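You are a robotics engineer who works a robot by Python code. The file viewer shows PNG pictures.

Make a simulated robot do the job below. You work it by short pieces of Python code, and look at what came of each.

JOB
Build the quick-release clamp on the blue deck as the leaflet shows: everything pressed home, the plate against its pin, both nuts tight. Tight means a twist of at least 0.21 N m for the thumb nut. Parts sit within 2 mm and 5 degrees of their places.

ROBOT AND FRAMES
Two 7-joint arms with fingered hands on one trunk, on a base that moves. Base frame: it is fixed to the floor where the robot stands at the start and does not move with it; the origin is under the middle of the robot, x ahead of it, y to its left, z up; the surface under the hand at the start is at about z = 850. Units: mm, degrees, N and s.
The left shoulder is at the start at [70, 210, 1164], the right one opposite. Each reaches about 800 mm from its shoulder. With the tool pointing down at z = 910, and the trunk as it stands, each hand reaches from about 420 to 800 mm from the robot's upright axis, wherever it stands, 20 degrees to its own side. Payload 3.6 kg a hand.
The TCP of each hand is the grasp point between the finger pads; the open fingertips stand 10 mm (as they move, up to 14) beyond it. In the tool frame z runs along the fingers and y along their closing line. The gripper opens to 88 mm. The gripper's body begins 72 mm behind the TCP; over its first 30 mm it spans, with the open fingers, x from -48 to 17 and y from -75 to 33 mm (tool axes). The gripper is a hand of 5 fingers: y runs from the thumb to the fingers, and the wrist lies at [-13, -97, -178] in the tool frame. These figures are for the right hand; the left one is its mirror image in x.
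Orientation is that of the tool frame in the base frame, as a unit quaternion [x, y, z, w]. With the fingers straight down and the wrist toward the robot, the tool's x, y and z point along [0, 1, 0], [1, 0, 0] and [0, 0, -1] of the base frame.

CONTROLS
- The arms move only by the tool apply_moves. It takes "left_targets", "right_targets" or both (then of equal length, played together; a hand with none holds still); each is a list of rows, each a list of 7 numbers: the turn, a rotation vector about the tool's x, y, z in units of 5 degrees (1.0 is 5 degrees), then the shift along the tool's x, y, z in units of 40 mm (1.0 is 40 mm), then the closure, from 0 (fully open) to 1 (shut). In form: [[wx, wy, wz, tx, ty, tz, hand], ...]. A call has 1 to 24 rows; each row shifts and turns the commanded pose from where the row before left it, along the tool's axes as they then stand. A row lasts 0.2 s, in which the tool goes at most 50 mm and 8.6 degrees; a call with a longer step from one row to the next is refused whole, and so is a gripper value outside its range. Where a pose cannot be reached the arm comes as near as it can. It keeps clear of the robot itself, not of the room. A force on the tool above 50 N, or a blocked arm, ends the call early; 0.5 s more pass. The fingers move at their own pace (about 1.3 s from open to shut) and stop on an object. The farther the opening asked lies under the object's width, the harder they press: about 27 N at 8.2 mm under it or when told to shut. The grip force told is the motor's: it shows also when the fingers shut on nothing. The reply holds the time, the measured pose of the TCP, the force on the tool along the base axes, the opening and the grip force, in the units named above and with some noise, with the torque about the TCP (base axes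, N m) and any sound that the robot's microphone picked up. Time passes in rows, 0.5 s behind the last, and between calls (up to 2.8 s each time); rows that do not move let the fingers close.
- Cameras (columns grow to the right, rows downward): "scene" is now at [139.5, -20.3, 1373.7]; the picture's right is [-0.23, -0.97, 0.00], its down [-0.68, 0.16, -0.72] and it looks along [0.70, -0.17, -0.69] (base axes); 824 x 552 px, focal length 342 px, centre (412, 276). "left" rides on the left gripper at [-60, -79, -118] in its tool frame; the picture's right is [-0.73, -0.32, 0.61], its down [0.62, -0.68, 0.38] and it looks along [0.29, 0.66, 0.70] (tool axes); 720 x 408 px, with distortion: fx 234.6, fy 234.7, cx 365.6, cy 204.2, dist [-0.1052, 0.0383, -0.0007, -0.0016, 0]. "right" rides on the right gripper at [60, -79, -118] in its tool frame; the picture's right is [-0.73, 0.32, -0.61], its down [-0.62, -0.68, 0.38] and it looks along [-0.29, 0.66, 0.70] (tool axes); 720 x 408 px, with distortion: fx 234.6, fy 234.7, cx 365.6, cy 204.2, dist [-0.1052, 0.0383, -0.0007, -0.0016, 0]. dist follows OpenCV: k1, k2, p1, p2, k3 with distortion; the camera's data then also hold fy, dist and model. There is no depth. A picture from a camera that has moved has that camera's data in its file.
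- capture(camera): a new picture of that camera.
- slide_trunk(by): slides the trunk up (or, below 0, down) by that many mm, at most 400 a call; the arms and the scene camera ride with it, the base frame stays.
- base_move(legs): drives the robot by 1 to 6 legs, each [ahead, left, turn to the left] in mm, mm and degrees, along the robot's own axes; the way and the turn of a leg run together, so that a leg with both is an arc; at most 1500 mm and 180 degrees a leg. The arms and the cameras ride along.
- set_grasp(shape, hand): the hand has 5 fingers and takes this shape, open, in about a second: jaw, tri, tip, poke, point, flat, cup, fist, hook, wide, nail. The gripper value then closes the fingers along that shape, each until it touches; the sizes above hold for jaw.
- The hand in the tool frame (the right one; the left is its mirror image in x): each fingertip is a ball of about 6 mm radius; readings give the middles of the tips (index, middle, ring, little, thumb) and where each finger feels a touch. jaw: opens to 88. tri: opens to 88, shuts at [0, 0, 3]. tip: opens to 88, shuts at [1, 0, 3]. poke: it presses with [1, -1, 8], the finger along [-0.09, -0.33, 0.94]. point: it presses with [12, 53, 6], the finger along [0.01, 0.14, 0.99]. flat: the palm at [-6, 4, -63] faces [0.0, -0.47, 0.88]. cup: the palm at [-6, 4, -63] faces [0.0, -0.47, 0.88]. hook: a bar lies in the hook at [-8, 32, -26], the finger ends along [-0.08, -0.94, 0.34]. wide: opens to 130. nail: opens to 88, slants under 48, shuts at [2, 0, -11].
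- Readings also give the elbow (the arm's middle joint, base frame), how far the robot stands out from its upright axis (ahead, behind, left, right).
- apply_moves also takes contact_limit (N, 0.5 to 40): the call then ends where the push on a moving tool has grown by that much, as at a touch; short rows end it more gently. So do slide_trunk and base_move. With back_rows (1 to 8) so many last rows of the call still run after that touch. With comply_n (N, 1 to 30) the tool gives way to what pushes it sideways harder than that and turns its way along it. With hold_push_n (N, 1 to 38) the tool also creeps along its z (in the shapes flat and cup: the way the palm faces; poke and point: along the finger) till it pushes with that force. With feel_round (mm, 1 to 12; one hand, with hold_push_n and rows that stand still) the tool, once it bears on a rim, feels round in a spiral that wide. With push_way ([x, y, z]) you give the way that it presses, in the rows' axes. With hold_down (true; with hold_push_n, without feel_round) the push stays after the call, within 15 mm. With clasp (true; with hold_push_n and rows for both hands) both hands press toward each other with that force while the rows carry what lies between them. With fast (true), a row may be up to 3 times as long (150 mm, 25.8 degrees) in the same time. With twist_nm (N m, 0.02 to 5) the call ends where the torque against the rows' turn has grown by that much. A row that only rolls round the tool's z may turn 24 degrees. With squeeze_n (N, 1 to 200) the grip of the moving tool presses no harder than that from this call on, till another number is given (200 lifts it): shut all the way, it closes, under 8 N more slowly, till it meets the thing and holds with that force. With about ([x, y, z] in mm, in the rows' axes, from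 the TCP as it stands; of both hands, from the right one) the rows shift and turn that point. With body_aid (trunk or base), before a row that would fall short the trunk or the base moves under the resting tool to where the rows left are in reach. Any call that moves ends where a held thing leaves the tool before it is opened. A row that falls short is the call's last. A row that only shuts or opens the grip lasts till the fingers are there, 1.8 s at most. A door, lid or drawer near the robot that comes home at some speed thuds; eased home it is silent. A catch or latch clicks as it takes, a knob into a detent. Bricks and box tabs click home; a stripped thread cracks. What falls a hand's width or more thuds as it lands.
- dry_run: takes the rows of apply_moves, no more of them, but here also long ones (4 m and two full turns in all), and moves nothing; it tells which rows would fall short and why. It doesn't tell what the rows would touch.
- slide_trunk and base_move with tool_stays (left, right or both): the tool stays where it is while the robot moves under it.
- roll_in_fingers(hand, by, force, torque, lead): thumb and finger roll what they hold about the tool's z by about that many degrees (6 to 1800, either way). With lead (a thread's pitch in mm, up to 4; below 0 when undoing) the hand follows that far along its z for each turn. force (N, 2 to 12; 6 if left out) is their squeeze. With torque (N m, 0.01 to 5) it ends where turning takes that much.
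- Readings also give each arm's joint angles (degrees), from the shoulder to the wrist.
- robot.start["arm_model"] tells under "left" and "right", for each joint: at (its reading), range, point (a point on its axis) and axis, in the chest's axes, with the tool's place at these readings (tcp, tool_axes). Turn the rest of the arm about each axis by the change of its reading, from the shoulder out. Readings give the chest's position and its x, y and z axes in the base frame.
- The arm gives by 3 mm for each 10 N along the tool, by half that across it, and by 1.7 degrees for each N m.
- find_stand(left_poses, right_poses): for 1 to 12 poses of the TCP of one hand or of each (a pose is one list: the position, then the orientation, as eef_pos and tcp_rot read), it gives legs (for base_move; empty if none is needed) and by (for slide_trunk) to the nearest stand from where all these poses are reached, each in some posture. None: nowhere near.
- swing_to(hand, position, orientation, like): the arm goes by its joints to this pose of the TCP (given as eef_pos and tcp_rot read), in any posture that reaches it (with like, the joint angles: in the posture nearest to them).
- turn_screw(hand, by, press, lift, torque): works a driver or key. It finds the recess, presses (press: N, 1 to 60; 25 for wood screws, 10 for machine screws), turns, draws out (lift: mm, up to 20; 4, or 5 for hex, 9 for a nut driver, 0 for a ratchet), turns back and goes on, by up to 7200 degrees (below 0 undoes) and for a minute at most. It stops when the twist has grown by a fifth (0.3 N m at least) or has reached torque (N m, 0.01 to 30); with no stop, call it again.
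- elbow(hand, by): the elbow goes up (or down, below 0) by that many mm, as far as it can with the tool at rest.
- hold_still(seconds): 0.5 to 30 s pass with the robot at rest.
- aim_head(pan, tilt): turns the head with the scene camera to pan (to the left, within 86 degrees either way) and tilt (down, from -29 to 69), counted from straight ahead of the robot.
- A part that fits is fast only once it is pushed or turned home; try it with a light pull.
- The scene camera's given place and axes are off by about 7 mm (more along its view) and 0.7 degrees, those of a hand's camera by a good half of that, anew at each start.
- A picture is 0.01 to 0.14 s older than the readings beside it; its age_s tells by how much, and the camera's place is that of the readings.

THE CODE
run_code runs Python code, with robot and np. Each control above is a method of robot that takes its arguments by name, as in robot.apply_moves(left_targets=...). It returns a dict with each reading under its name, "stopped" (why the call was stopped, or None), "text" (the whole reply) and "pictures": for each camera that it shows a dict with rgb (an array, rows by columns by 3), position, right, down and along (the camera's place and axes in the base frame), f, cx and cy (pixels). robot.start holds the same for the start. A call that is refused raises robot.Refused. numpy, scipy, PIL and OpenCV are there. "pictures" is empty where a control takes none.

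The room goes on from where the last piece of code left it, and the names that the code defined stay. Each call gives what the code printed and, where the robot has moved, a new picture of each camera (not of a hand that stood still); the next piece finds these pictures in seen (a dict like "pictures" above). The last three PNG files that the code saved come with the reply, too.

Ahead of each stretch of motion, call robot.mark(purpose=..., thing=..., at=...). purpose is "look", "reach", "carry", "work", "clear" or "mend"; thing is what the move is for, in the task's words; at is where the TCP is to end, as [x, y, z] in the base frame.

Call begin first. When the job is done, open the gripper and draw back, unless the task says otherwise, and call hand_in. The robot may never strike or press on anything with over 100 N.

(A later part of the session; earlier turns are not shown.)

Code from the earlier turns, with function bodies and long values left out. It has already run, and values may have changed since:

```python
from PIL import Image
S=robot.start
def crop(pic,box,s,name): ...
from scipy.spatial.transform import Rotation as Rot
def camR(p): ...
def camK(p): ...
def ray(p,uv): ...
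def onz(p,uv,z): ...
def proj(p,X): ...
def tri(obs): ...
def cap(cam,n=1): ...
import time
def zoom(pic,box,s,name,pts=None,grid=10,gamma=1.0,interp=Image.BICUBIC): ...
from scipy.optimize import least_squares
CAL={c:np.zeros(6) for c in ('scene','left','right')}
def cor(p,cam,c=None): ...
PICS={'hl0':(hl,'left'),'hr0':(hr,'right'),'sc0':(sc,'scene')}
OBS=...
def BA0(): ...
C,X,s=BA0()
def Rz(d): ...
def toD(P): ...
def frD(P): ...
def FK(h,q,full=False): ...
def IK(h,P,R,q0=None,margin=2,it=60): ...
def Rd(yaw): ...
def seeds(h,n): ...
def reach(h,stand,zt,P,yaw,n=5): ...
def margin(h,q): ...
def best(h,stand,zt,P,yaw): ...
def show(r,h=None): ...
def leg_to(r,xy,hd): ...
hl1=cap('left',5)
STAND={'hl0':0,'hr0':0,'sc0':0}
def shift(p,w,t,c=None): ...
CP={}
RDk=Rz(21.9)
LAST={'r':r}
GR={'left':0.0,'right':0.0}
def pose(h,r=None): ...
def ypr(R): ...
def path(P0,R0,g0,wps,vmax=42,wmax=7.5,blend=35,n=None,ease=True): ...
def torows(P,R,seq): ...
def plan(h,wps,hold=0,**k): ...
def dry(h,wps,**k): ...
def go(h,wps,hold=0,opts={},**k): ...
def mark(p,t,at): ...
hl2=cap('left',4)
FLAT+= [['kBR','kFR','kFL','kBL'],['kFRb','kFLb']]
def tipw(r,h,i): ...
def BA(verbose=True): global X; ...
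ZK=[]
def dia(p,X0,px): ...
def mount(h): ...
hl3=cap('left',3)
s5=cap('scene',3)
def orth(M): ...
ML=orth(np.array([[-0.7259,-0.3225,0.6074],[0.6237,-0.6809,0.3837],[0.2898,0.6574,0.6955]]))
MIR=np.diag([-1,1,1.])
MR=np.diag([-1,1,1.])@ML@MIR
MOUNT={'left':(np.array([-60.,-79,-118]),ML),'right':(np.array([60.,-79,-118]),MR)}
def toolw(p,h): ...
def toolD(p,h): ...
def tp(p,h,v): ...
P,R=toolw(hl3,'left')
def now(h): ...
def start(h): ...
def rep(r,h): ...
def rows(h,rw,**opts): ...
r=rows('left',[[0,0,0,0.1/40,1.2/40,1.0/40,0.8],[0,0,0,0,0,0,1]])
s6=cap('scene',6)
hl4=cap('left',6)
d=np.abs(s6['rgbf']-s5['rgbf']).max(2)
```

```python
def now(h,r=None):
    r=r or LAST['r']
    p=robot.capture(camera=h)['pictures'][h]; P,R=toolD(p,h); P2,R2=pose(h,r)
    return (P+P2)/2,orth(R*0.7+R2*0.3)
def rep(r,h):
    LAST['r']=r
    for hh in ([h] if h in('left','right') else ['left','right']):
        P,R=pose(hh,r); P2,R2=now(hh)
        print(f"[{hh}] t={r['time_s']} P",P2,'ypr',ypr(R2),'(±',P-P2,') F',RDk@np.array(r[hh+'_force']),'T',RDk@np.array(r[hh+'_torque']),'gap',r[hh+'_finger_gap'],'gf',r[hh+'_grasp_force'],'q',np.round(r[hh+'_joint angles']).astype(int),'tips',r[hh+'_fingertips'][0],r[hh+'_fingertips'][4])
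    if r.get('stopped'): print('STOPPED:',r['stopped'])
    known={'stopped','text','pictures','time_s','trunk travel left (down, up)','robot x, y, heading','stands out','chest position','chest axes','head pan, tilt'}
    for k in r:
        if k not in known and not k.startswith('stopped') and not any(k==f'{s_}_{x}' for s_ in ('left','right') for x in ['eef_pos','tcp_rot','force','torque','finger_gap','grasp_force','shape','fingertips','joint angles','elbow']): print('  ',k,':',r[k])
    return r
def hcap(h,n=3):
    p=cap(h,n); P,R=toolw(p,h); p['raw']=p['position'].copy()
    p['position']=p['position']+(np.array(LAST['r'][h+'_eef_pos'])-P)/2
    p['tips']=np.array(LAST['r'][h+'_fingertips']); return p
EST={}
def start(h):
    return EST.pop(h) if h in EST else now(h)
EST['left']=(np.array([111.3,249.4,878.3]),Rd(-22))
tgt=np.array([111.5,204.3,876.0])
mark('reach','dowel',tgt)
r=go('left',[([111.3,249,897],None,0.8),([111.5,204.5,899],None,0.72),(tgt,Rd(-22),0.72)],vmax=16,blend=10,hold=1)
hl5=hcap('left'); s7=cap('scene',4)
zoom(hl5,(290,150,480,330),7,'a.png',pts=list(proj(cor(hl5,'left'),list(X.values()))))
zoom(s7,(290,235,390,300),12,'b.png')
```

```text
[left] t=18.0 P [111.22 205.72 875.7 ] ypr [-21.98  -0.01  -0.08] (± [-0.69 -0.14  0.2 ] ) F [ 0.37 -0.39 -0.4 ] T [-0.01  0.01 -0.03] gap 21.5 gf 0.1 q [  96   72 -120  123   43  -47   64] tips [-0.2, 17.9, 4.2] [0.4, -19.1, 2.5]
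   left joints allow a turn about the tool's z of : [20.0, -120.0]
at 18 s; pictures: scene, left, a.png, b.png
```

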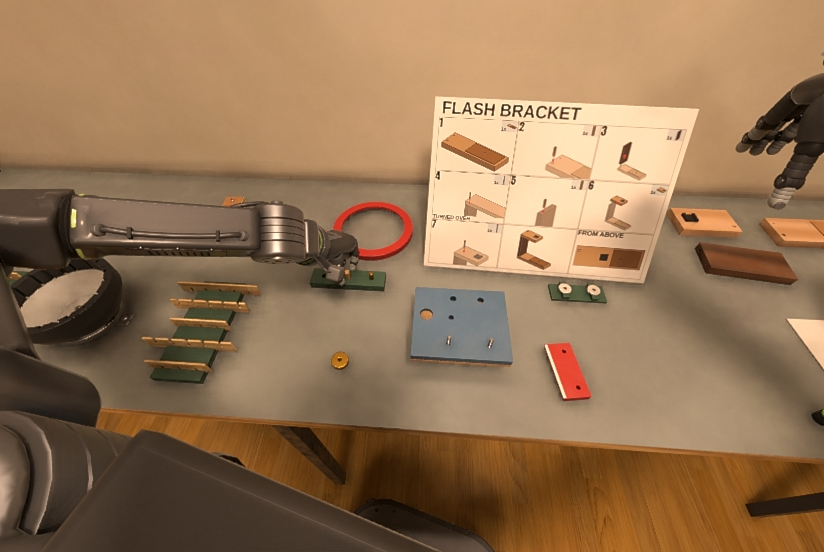

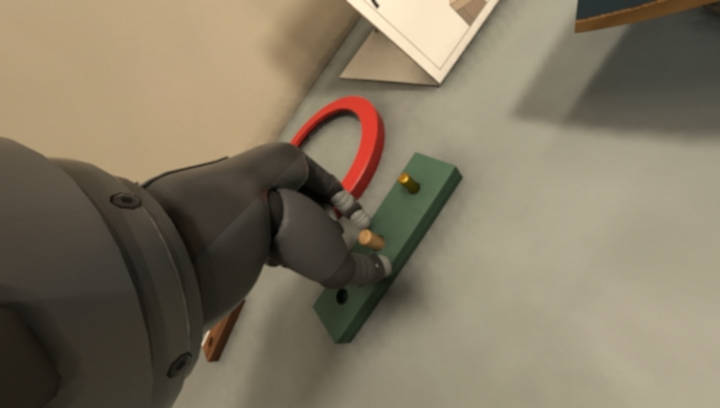

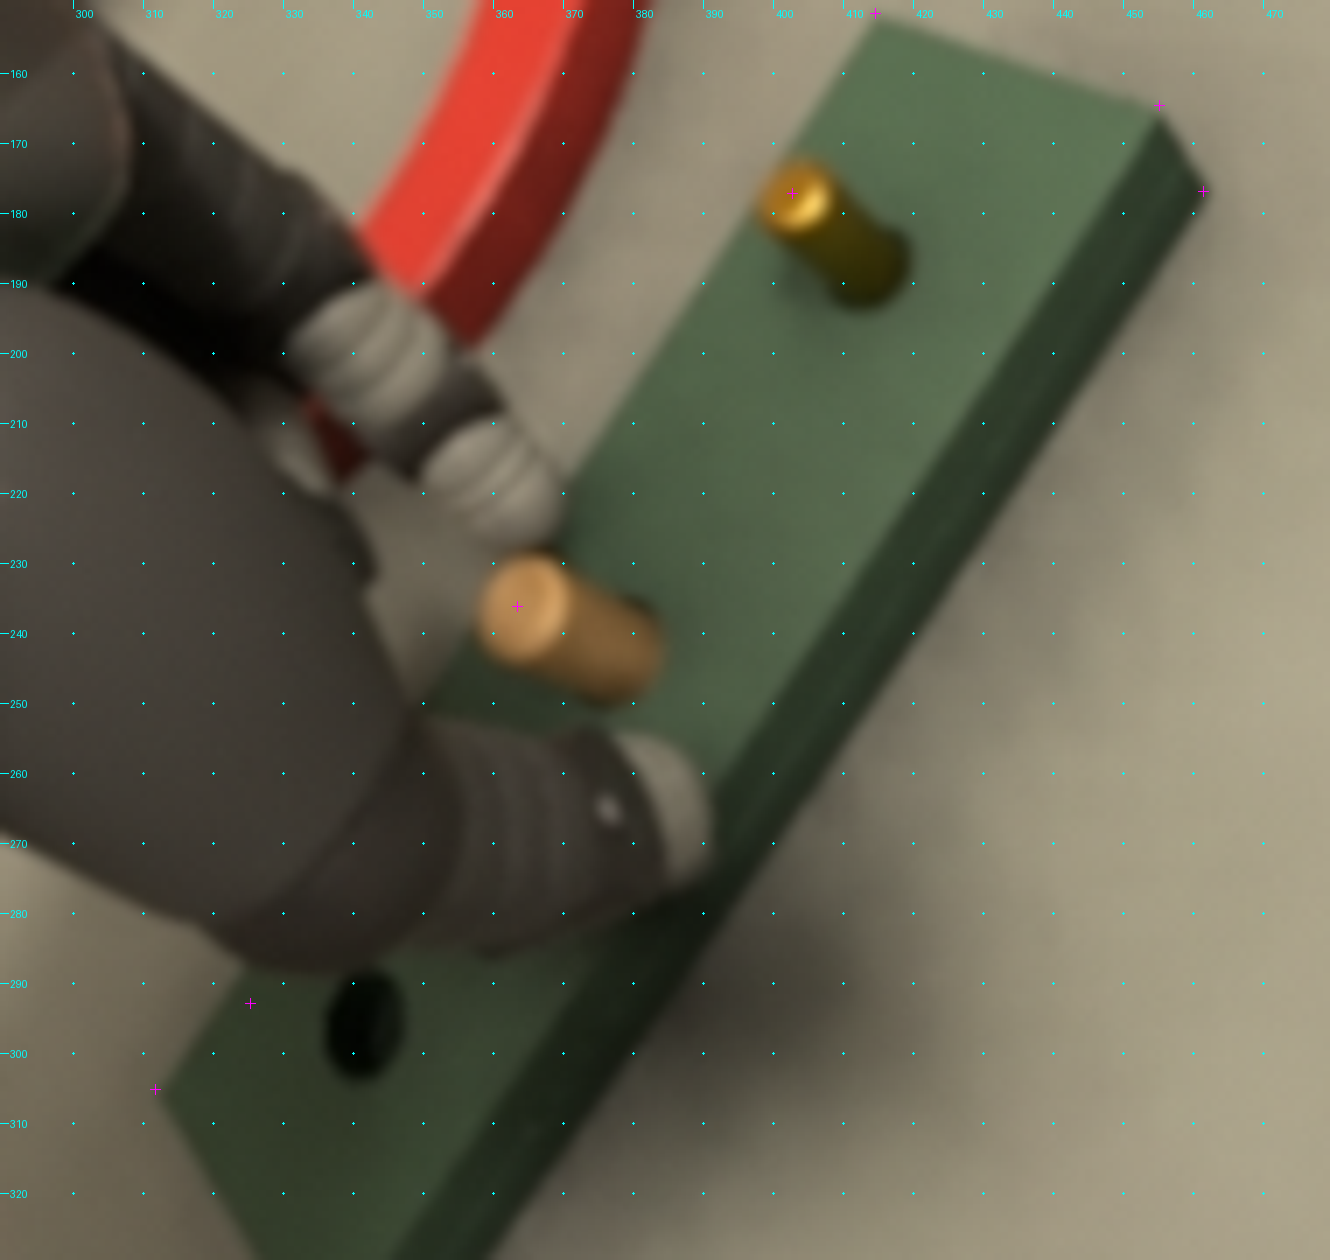

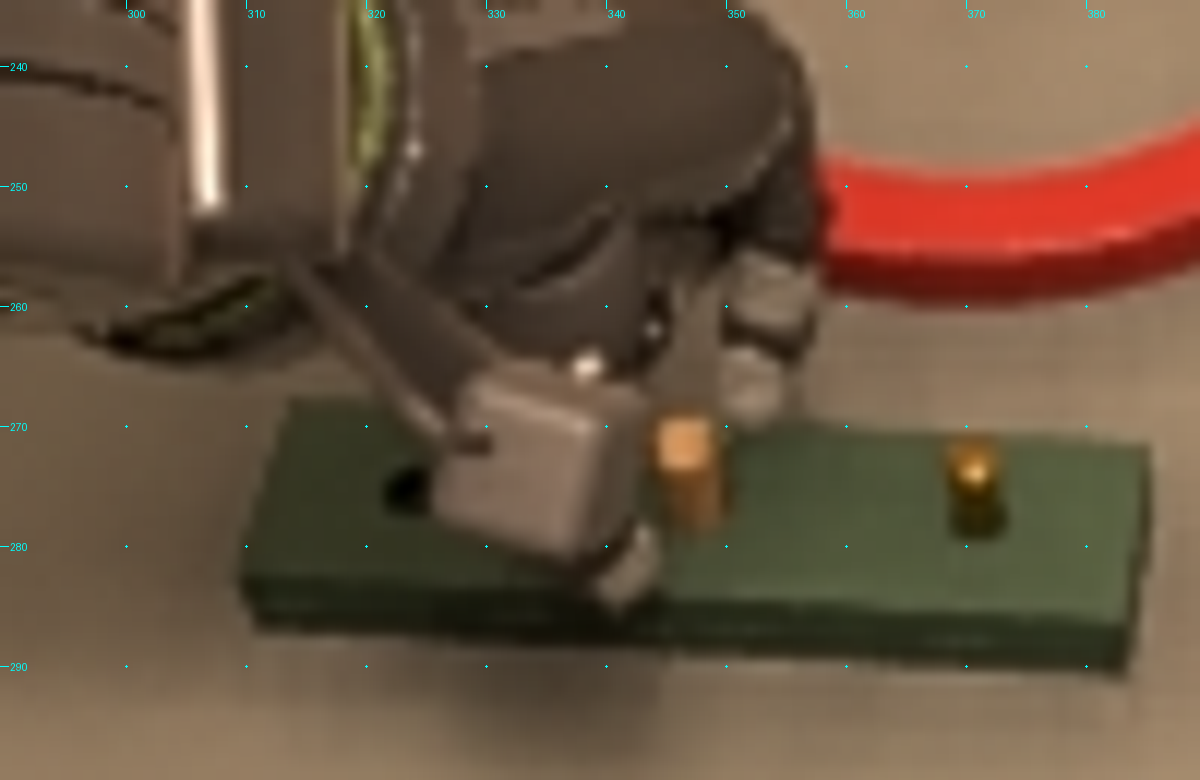

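```python
from scipy.sparse import lil_matrix
KN=[('hl2','hl2',[-0.3,21.5,4.2],(360.7,217.5),0.6),('hl2','hl2',[0,-22.3,2.7],(382.5,269.3),1.5),('s4','hl2',[-0.3,21.5,4.2],(325.8,248.2),0.5),('s4','hl2',[0,-22.3,2.7],(311.3,264.4),0.8),
('hl3','hl3',[0,17.8,2.5],(361.7,220.6),0.6),('hl3','hl3',[-0.1,-19.2,2.2],(380.3,264.8),1.5),('s5','hl3',[0,17.8,2.5],(328.7,265),0.5),('s5','hl3',[-0.1,-19.2,2.2],(316.6,279.2),0.8)]
RAW={}
def BA(verbose=True):
    global X
    cnt={}
    for o in OBS.values():
        for n in o: cnt[n]=cnt.get(n,0)+1
    names=sorted(n for n in cnt if cnt[n]>1); keys=list(OBS); cams=['scene','left','right']
    X0=[tri([(cor(*PICS[k]),o[n]) for k,o in OBS.items() if n in o])[0] for n in names]
    n0=21+6*len(keys); cache={}; pc={}
    psd=np.array([[.08,.08,.08]+[0.65 if 'raw' in PICS[k][0] else 0.9]*3 for k in keys])
    def pics(x):
        out={};raw={};ks={}
        for j,k in enumerate(keys):
            c=x[6*cams.index(PICS[k][1]):][:6]; e=x[21+6*j:27+6*j]; key=(k,c.tobytes(),e.tobytes(),x[18:21].tobytes())
            if key not in cache:
                p=shift(PICS[k][0],e[:3],e[3:])
                if STAND.get(k,1)==0: p=shift(p,[0,0,x[20]],np.array([x[18],x[19],0]),np.zeros(3))
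                cache[key]=(cor(p,PICS[k][1],c),p)
            out[k],raw[k]=cache[key]; ks[k]=key
        return out,raw,ks
    def res(x):
        Xd=dict(zip(names,x[n0:].reshape(-1,3))); r=[]; pp,raw,ks=pics(x)
        for k,o in OBS.items():
            ns=[n for n in o if n in Xd]
            if ns:
                A=np.array([Xd[n] for n in ns]); key=(ks[k],A.tobytes())
                if key not in pc: pc[key]=list(((proj(pp[k],A)-np.array([o[n] for n in ns]))/0.35).ravel())
                r+=pc[key]
        for i,(k,kh,v,uv,sg) in enumerate(KN):
            key=(i,ks[k],ks[kh])
            if key not in pc: pc[key]=list((proj(pp[k],tp(raw[kh],PICS[kh][1],v))[0]-uv)/sg)
            r+=pc[key]
        r+=list(x[0:6]/[.5,.5,.5,5,5,8])+list(x[6:12]/[.3,.3,.3,2.5,2.5,4])+list(x[12:18]/[.3,.3,.3,2.5,2.5,4])+list(x[18:21]/[4,4,.3])
        r+=list((x[21:n0].reshape(-1,6)/psd).ravel())
        for g in FLAT:
            zs=np.array([Xd[n][2] for n in g if n in Xd])
            if len(zs)>1: r+=list((zs-zs.mean())/.3)
        for n,z,sg in ZK:
            if n in Xd: r.append((Xd[n][2]-z)/sg)
        return np.array(r)
    s=least_squares(res,np.r_[CAL['scene'],CAL['left'],CAL['right'],np.zeros(n0-18),np.ravel(X0)],loss='soft_l1',f_scale=2,max_nfev=10)
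    for i,c in enumerate(cams): CAL[c]=s.x[6*i:6*i+6]
    X=dict(zip(names,s.x[n0:].reshape(-1,3))); a,b,_=pics(s.x); CP.update(a); RAW.update(b)
    sd=np.sqrt(np.diag(np.linalg.pinv(s.jac.T@s.jac)))
    print(CAL,'stand',s.x[18:21],'rms',np.sqrt(np.mean(s.fun**2)))
    for k,o in OBS.items():
        bad={n:(proj(CP[k],X[n])[0]-o[n]).round(1) for n in o if n in X and np.abs(proj(CP[k],X[n])[0]-o[n]).max()>0.8}
        if bad: print(k,bad)
    print('known',[tuple((proj(CP[k],tp(RAW[kh],PICS[kh][1],v))[0]-uv).round(1).tolist()) for k,kh,v,uv,sg in KN])
    print('last pic shifts',{k:RDk@s.x[24+6*j:27+6*j] for j,k in enumerate(keys) if j>=len(keys)-4})
    for i,n in enumerate(names):
        if verbose is True or (verbose and n in verbose): print(n,toD(X[n]),sd[n0+3*i:n0+3*i+3])
def intool(k,Xw):
    P,R=toolw(RAW[k],PICS[k][1]); return R.T@(Xw-P)
PICS.update({'hl5':(hl5,'left'),'s7':(s7,'scene')})
OBS['hl5']=dict(d2=(364.3,236.2),pin=(403.0,177.5),kBR=(414.6,152.0),kFR=(455.2,165.2),kFRb=(462.6,177.6),kBL=(312.0,305.5))
OBS['s7']=dict(d2=(346.4,271.3),pin=(370.5,272.8),kBL=(313.5,267.6),kBR=(385.4,271.5))
KN+=[('hl5','hl5',[-0.2,17.9,4.2],(362.4,221.2),0.6),('s7','hl5',[-0.2,17.9,4.2],(352,266.7),0.5),('s7','hl5',[0.4,-19.1,2.5],(340.9,281.2),0.8)]
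t=time.time(); BA(['d1','d2','pin','h1','h2','hp','kFR','kFRb']); print(time.time()-t)
print('in tool',intool('hl5',X['d2']),'first',intool('hl3',X['d1']))
```

```text
{'scene': array([-0.74, -0.38, -0.5 , -3.02,  1.93, -4.3 ]), 'left': array([-0.43,  0.06, -0.27,  1.45,  4.85, -0.84]), 'right': array([-0.27,  0.28, -0.23,  2.31,  1.16, -8.16])} stand [-0.21  0.47 -0.03] rms 0.5327754878927599
known [(0.4, -0.0), (-0.8, 0.2), (0.3, 0.3), (-0.1, -0.3), (-0.7, 0.1), (-0.8, 0.1), (-0.3, 0.3), (0.1, -0.3), (0.2, -0.0), (-0.1, 1.1), (-0.3, -0.4)]
last pic shifts {'hl3': array([ 0.3 ,  0.25, -0.06]), 's5': array([-0.04, -0.01, -0.04]), 'hl5': array([ 0.14, -0.09,  0.36]), 's7': array([-0.  ,  0.03, -0.06])}
d1 [110.72 249.44 880.42] [1.31 0.54 1.49]
d2 [111.11 204.53 880.46] [1.26 0.53 1.47]
h1 [ 39.02  11.1  917.14] [1.23 0.84 1.54]
h2 [ 39.31 -32.88 917.15] [1.26 0.94 1.54]
hp [  2.85  13.98 917.16] [1.2  0.85 1.54]
kFR [ 94.81 134.3  864.06] [1.22 0.7  1.52]
kFRb [ 94.02 135.33 849.85] [1.24 0.81 1.69]
pin [111.69 159.66 880.22] [1.23 0.58 1.45]
2.5607385635375977
in tool [-1.09  0.14 -4.38] first [-0.25  0.47 -1.81]
at 18 s; pictures: none, as the robot has not moved
```

```python
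mark('reach','dowel',[111.3,204.5,876])
r=rows('left',[[0,0,0,-0.9/40,0.6/40,0,0.78],[0,0,0,0,0,0,1]],squeeze_n=5)
hl6=hcap('left'); s8=cap('scene',3)
zoom(hl6,(330,190,420,300),9,'a.png',gamma=0.7)
zoom(s8,(325,250,375,295),16,'b.png',gamma=0.7)
```

```text
[left] t=19.3 P [112.02 203.56 876.2 ] ypr [-22.01  -0.04   0.02] (± [-0.72 -1.23  0.1 ] ) F [-0.95 -1.13  0.5 ] T [-0.01  0.01 -0.03] gap 11.7 gf 5.5 q [  96   72 -120  123   42  -47   64] tips [-1.0, 9.0, 3.4] [0.1, -10.2, 1.7]
   left_touch : [[-1.4, 4.8, 2.8], None, None, None, [0.0, -5.1, 2.1]]
   left joints allow a turn about the tool's z of : [20.0, -120.0]
at 19 s; pictures: scene, left, a.png, b.png
```

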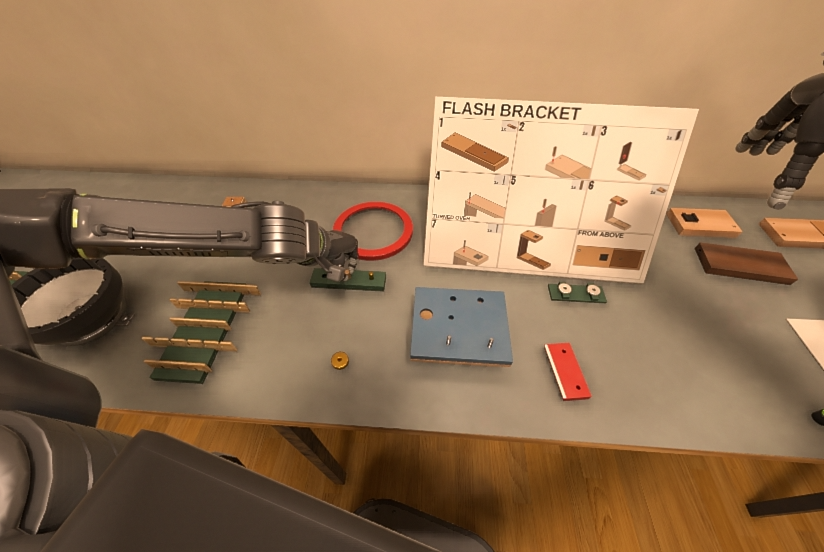

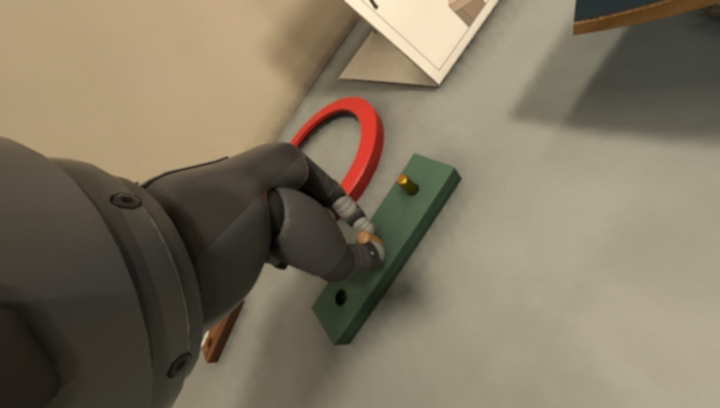

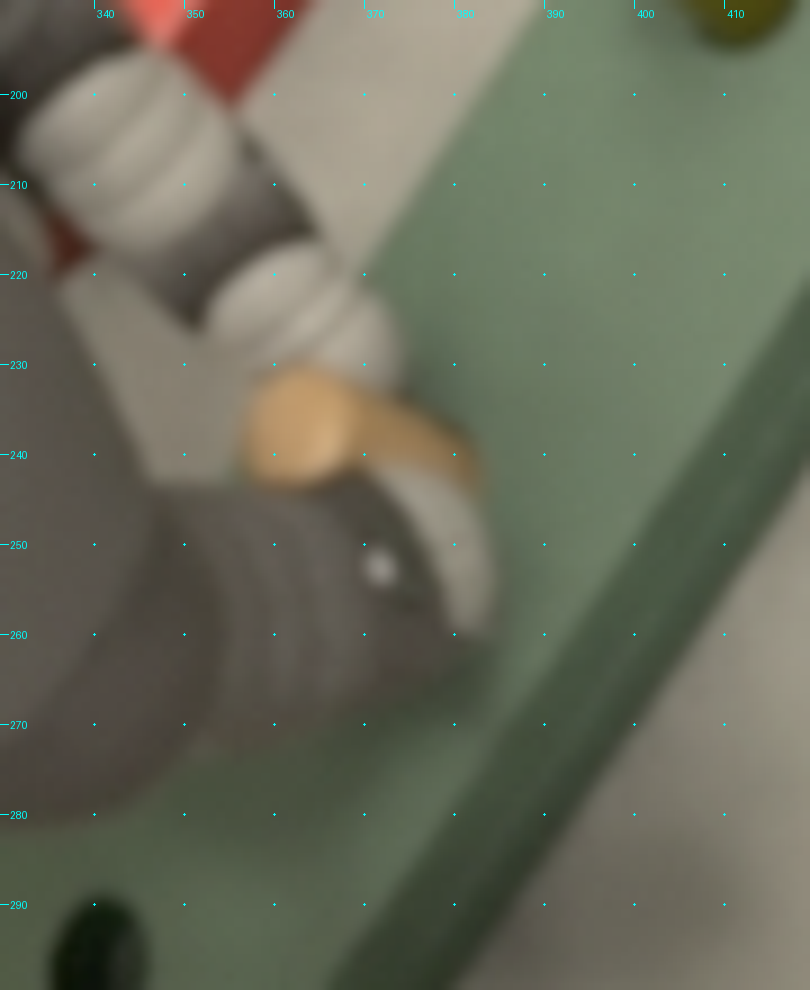

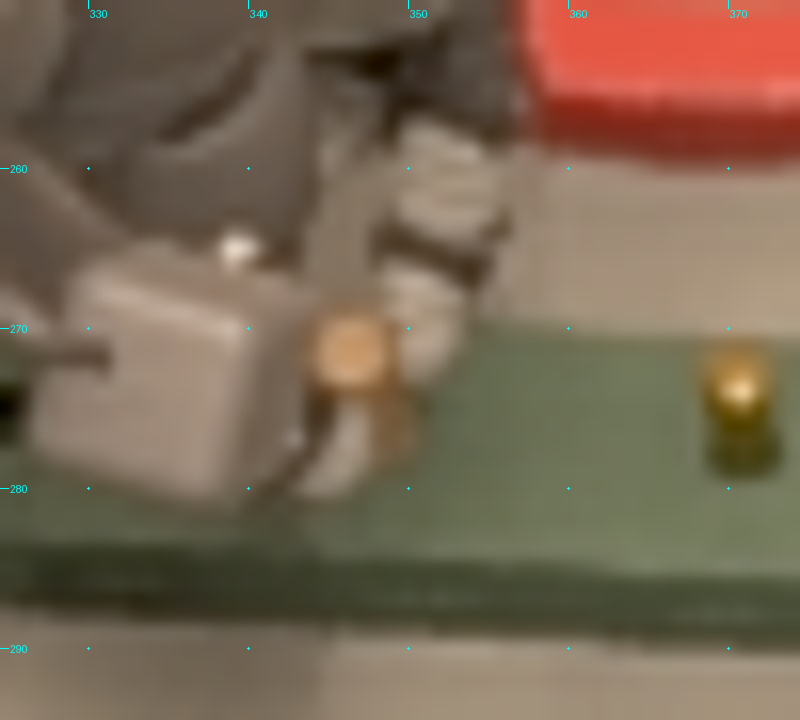

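```python
P,R=now('left')
tgt=np.array([39.3,-32.4,953])
mark('carry','dowel',tgt)
wps=[(P+[0,0,45],None,1),([85,130,975],Rd(-25),1),(tgt+[0,0,18],Rd(-30),1),(tgt,None,1)]
P,R=start('left')
seq=[(P+[0,0,5],R,1),(P+[0,0,14],R,1)]+path(P+[0,0,14],R,1,wps,vmax=36,blend=18)
rw=torows(P,R,seq+[seq[-1]]); print(len(rw)); print(robot.dry_run(left_targets=rw)['text'])
r=rows('left',rw)
hl7=hcap('left'); s9=cap('scene',4)
zoom(hl7,(300,170,480,330),7,'a.png',pts=list(proj(cor(hl7,'left'),list(X.values()))),gamma=0.8)
zoom(s9,(400,250,530,375),9,'b.png',gamma=0.8)
```

```text
13
every row is in reach
left fingertips at the last pose, as now bent (base frame): [[854.0, 11.0, 950.0], [853.0, 26.0, 1001.0], [862.0, 37.0, 1006.0], [869.0, 42.0, 1011.0], [843.0, 27.0, 951.0]]
[left] t=23.1 P [ 38.18 -31.84 952.51] ypr [-30.06  -0.08  -0.01] (± [-0.44 -1.36  0.09] ) F [-0.33 -0.78 -0.2 ] T [0.03 0.   0.01] gap 10.0 gf 4.9 q [ 101   31 -109  124   52  -68   88] tips [-1.0, 9.0, 3.4] [-0.6, -10.0, 3.1]
   left_touch : [[-1.2, 4.6, 2.9], None, None, None, [0.0, -5.0, 2.3]]
   left joints allow a turn about the tool's z of : [150.0, -120.0]
at 23 s; pictures: scene, left, a.png, b.png
```

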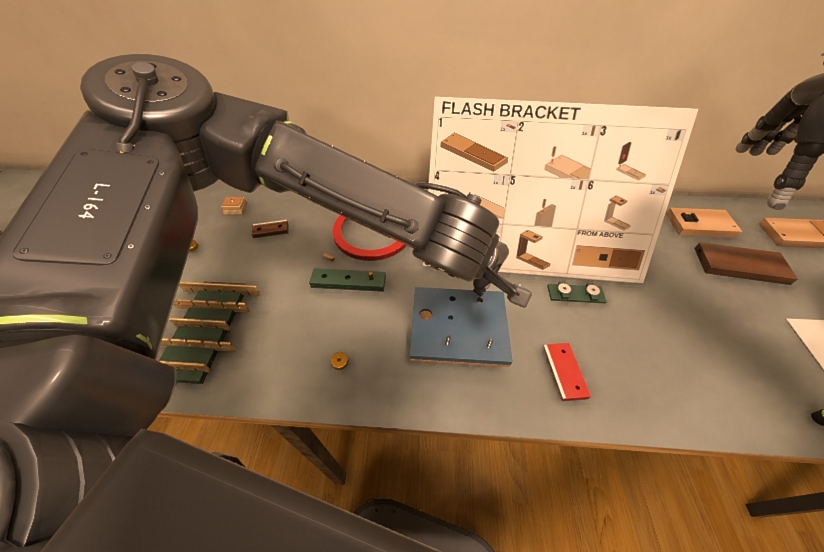

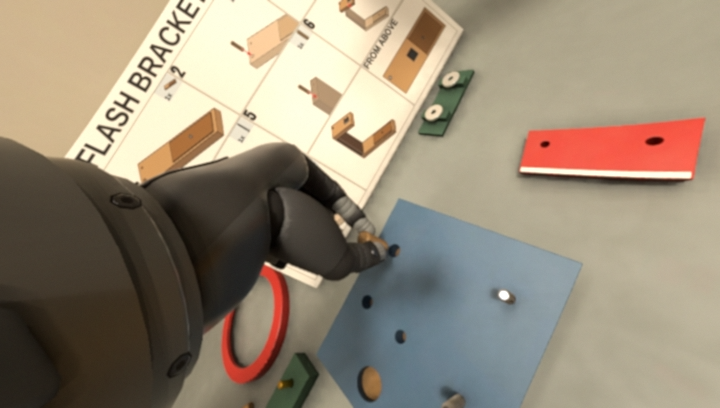

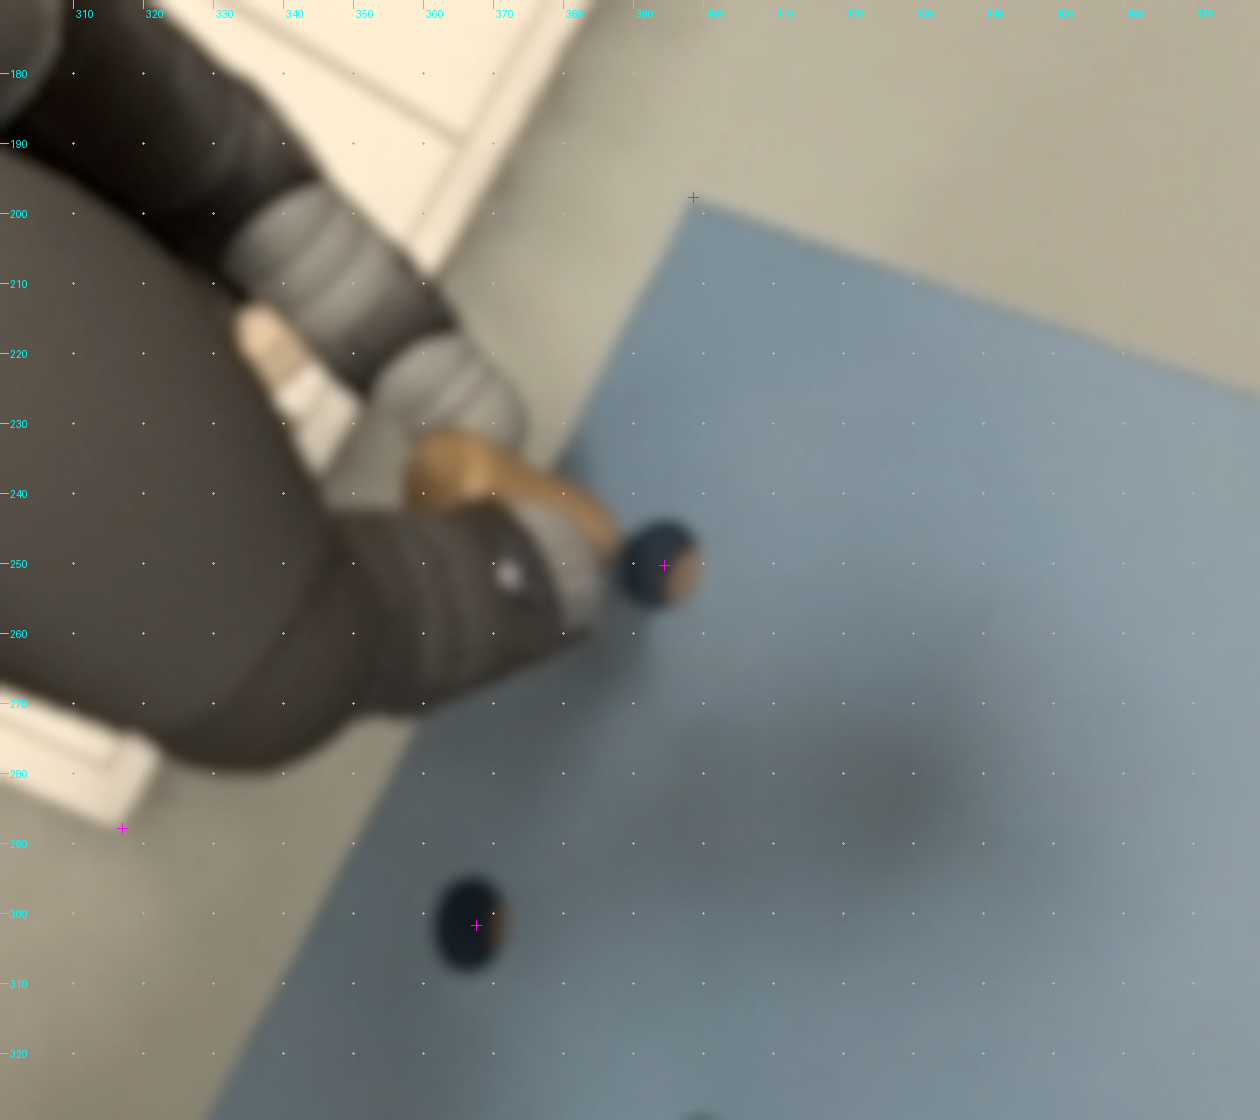

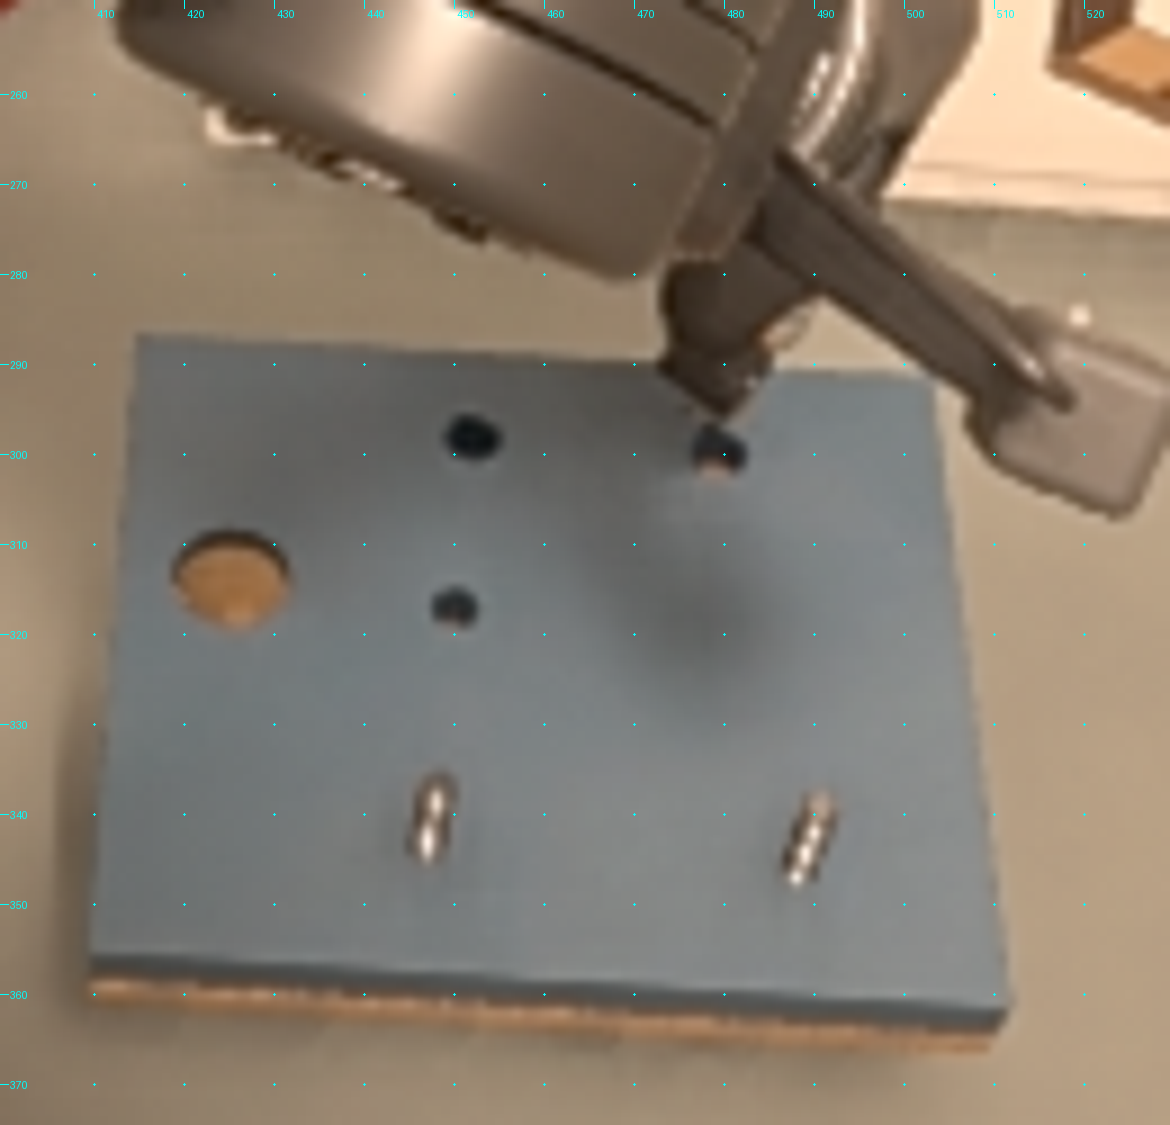

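```python
from scipy.ndimage import map_coordinates, gaussian_filter1d
def samp(p,uv):
    im=p['rgbf'] if 'rgbf' in p else p['rgb'].astype(float)
    return np.stack([map_coordinates(im[...,c],[uv[...,1],uv[...,0]],order=1,mode='nearest') for c in range(3)],-1)
def edge(p,pts,nrm,w=3.0):
    s=np.arange(-w-1,w+1.01,0.1); uv=pts[:,None]+s[None,:,None]*nrm[:,None]
    v=gaussian_filter1d(samp(p,uv),5,axis=1,order=1); g=np.linalg.norm(v,axis=2); g[:,:10]=0; g[:,-10:]=0
    i=g.argmax(1); ok=(i>11)&(i<len(s)-12)
    return s[i],g.max(1)*ok
def circ(Xc,rad,n=48,N=None):
    a=np.linspace(0,2*np.pi,n,endpoint=False)
    if N is None: e1,e2=np.array([1.,0,0]),np.array([0,1.,0])
    else:
        N=np.array(N,float); N/=np.linalg.norm(N); e1=np.cross(N,[0.3,0.5,0.1]); e1/=np.linalg.norm(e1); e2=np.cross(N,e1)
    return np.array(Xc)+rad*(np.cos(a)[:,None]*e1+np.sin(a)[:,None]*e2)
def circfit(p,Xc,rad,w=2.5,fixr=False,it=3):
    Xc=np.array(Xc,float)
    for k in range(it):
        pts=proj(p,circ(Xc,rad)); tg=np.roll(pts,-1,0)-np.roll(pts,1,0); nrm=np.c_[tg[:,1],-tg[:,0]]; nrm/=np.linalg.norm(nrm,axis=1)[:,None]
        s,g=edge(p,pts,nrm,w if k==0 else min(w,1.6)); wt=np.clip(g/np.percentile(g,70),0,1)
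        def f(x): return (((proj(p,circ(Xc+[x[0],x[1],0],rad+(0 if fixr else x[2])))-pts)*nrm).sum(1)-s)*wt
        so=least_squares(f,[0,0,0.],loss='cauchy',f_scale=0.25); Xc=Xc+[so.x[0],so.x[1],0]; rad+=0 if fixr else so.x[2]
    return proj(p,Xc)[0],Xc,rad,np.median(np.abs(so.fun))
def linefit(p,A,B,t0=0.05,t1=0.95,w=3.0,n=40):
    """returns plane normal (through camera) of the image edge near A-B"""
    ts=np.linspace(t0,t1,n); Pw=np.array(A)+ts[:,None]*(np.array(B)-np.array(A)); pts=proj(p,Pw)
    tg=np.gradient(pts,axis=0); nrm=np.c_[tg[:,1],-tg[:,0]]; nrm/=np.linalg.norm(nrm,axis=1)[:,None]
    H,W=p['rgb'].shape[:2]; s,g=edge(p,pts,nrm,w); ok=(g>0)&(pts[:,0]>3)&(pts[:,0]<W-4)&(pts[:,1]>3)&(pts[:,1]<H-4)
    so=least_squares(lambda x:(x[0]+x[1]*ts-s)[ok],[np.median(s[ok]),0],loss='cauchy',f_scale=0.2)
    e=pts+(so.x[0]+so.x[1]*ts)[:,None]*nrm; D=np.array([ray(p,q) for q in e[ok]])
    return np.linalg.svd(D)[2][-1]
def corner(p,C,A,B,**k):
    k={'t0':0.04,'t1':0.45,**k}
    n1=linefit(p,C,A,**k); n2=linefit(p,C,B,**k); d=np.cross(n1,n2); d*=np.sign(d@p['along'])
    return proj(p,np.array(p['position'])+100*d/np.linalg.norm(d))[0]
RAD=dict(h1=5.3,h2=5.3,hp=4.3,pk=11,rA=3.2,rB=3.2,w1=11,w2=11)
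def auto(p,names,w=2.5):
    o={}
    for n in names:
        if n in RAD:
            uv,Xc,rad,e=circfit(p,X[n],RAD[n],w); o[n]=tuple(uv); print(n,uv,'pred',proj(p,X[n])[0],'r %.2f e %.2f'%(rad,e))
        else:
            A,B={'BR':('BL','FR'),'FR':('BR','FL'),'FL':('FR','BL'),'BL':('FL','BR')}[n]
            uv=corner(p,X[n],X[A],X[B],w=w); o[n]=tuple(uv); print(n,uv,'pred',proj(p,X[n])[0])
    return o
PICS.update({'hl7':(hl7,'left'),'s9':(s9,'scene')})
OBS['hl7']=auto(cor(hl7,'left'),['h1','h2','hp','pk','rA','rB','w1','w2','BR','FR','BL'],3)
OBS['s9']=auto(cor(s9,'scene'),['h1','hp','pk','rA','rB','w1','w2','BR','BL'],2)
zoom(hl7,(270,180,600,408),4,'a.png',pts=list(proj(cor(hl7,'left'),list(X.values()))),gamma=0.8)
zoom(s9,(305,240,385,295),12,'b.png',gamma=0.8)
```

```text
h1 [366.52 301.59] pred [367.55 301.78] r 4.86 e 0.09
h2 [393.58 250.21] pred [394.46 250.33] r 5.06 e 0.08
hp [399.89 336.31] pred [401.1  336.44] r 4.10 e 0.04
pk [368.46 383.18] pred [370.4  383.32] r 10.19 e 0.09
rA [544.47 143.8 ] pred [544.51 143.72] r 3.02 e 0.09
rB [653.81 140.64] pred [653.87 140.43] r 3.24 e 0.11
w1 [433.01 111.84] pred [433.33 111.92] r 11.49 e 0.10
w2 [450.    78.59] pred [450.11  78.49] r 11.42 e 0.15
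BR [398.14 197.57] pred [398.5 197.7]
FR [581.71 261.95] pred [582.93 262.37]
BL [315.59 353.92] pred [316.51 354.5 ]
h1 [452.04 298.19] pred [452.04 298.25] r 4.75 e 0.09
hp [450.07 317.01] pred [450.12 317.16] r 3.86 e 0.10
pk [424.49 313.66] pred [425.55 313.87] r 9.50 e 0.15
rA [563.08 350.95] pred [562.9  350.91] r 3.02 e 0.08
rB [577.2  387.21] pred [577.   387.15] r 3.06 e 0.09
w1 [564.1  287.82] pred [564.14 287.92] r 11.31 e 0.09
w2 [592.84 289.41] pred [592.88 289.3 ] r 11.47 e 0.10
BR [503.13 291.02] pred [503.13 291.03]
BL [414.61 286.48] pred [414.5  286.51]
at 23 s; pictures: a.png, b.png
```

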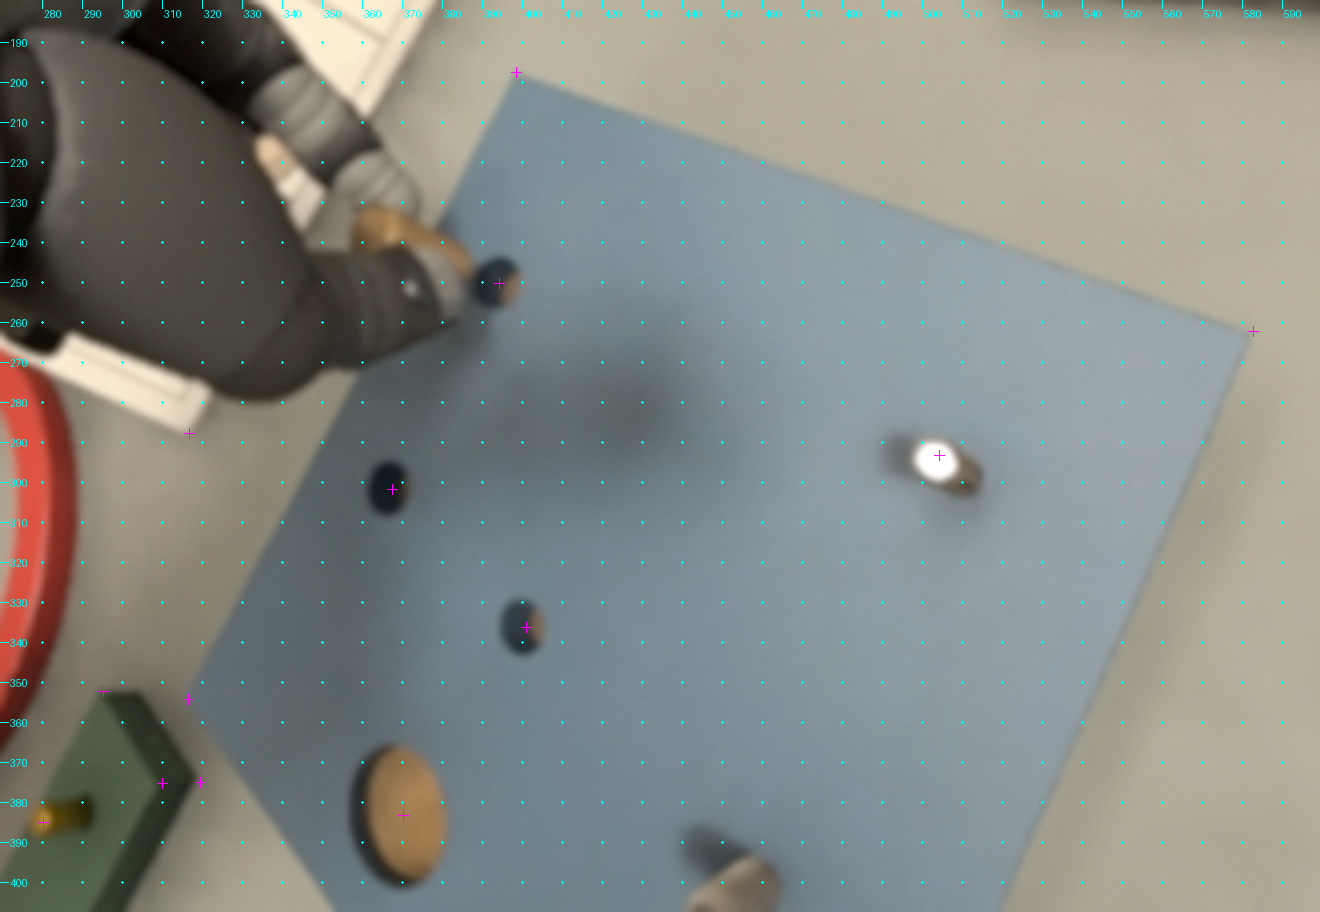

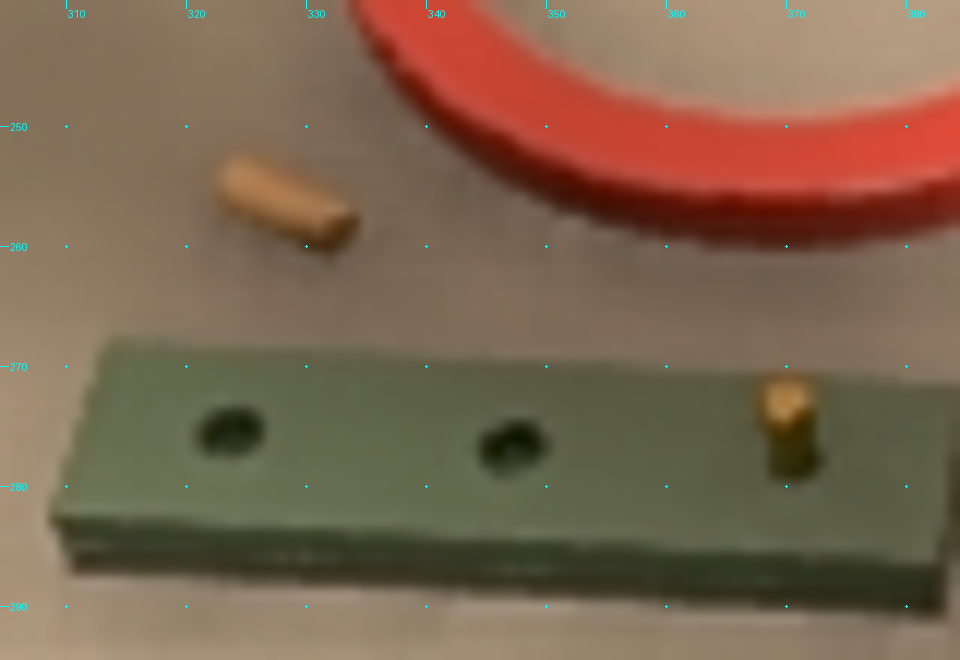

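```python
OBS['hl7'].update(h1=(366.9,301.6),h2=(393.9,250.2),hp=(400.2,336.3),pk=(369.4,383.2),s2=(503.5,294.5),pin=(279.6,384.9),kBR=(295,352.3),leafc=(316.2,287.8))
OBS['s9'].update(pk=(424.8,313.8),pin=(370.1,272.9),s1=(447.9,336.3),s2=(490.7,339),FL=(409.2,355.4),FR=(511.9,361.3))
BA(['h1','h2','hp','pk','s1','s2','FR','BR','BL','FL','pin'])
print('h2 in tool',intool('hl7',X['h2']))
def tcam(h):
    o,M=MOUNT[h]; p=dict(S['pictures'][h]); p['position']=o; p['right'],p['down'],p['along']=M
    return cor(p,h)
def cyl(p,A,B,rad):
    A=np.array(A,float);B=np.array(B,float); ax=(B-A)/np.linalg.norm(B-A); out=[]
    for C in (A,B):
        q=proj(p,circ(C,rad,24,ax)); out.append(np.r_[q,q[:1]])
    v=np.cross(ax,A-p['position']); v/=np.linalg.norm(v)
    for s_ in (1,-1): out.append(proj(p,[A+s_*rad*v,B+s_*rad*v]))
    return out
TC=tcam('left'); hl7=hcap('left',8)
zoom(hl7,(345,220,410,270),18,'a.png',pts=cyl(TC,[-0.3,-0.4,-4.3],[-0.3,-0.4,19],4.8),gamma=0.7)
zoom(hl5,(345,220,410,270),18,'b.png',pts=cyl(TC,[-1.09,0.14,-4.38],[-1.09,0.14,12],4.8),gamma=0.7)
```

```text
{'scene': array([-0.71, -0.4 , -0.5 , -3.14,  2.16, -3.57]), 'left': array([-0.43,  0.04, -0.3 ,  1.5 ,  4.96, -0.44]), 'right': array([-0.26,  0.26, -0.22,  2.04,  0.95, -7.8 ])} stand [-0.07  0.61 -0.05] rms 0.519579984002907
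known [(0.4, -0.2), (-0.8, 0.3), (0.3, 0.2), (-0.2, -0.3), (-0.7, -0.0), (-0.8, 0.2), (-0.3, 0.3), (0.1, -0.3), (0.2, -0.1), (-0.1, 1.1), (-0.3, -0.4)]
last pic shifts {'hl5': array([0.13, 0.04, 0.44]), 's7': array([ 0.01,  0.05, -0.05]), 'hl7': array([-0.21,  0.16, -0.29]), 's9': array([ 0.1 , -0.22, -0.19])}
BL [ 58.75  73.47 916.72] [1.19 0.55 1.4 ]
BR [ 60.28 -72.12 916.66] [1.21 0.75 1.41]
FL [-64.88  71.88 916.7 ] [1.16 0.67 1.42]
FR [-63.46 -73.44 916.67] [1.13 0.78 1.42]
h1 [ 39.28  11.42 916.88] [1.16 0.61 1.4 ]
h2 [ 39.58 -32.53 916.88] [1.18 0.68 1.4 ]
hp [  3.15  14.3  916.94] [1.13 0.62 1.4 ]
pin [111.83 159.94 880.15] [1.21 0.51 1.39]
pk [  6.33  52.63 916.84] [1.13 0.58 1.4 ]
s1 [-42.45  18.69 937.3 ] [1.2  0.68 1.46]
s2 [-42.03 -41.32 937.42] [1.13 0.71 1.45]
h2 in tool [ 0.13  1.84 35.31]
at 23 s; pictures: a.png, b.png
```

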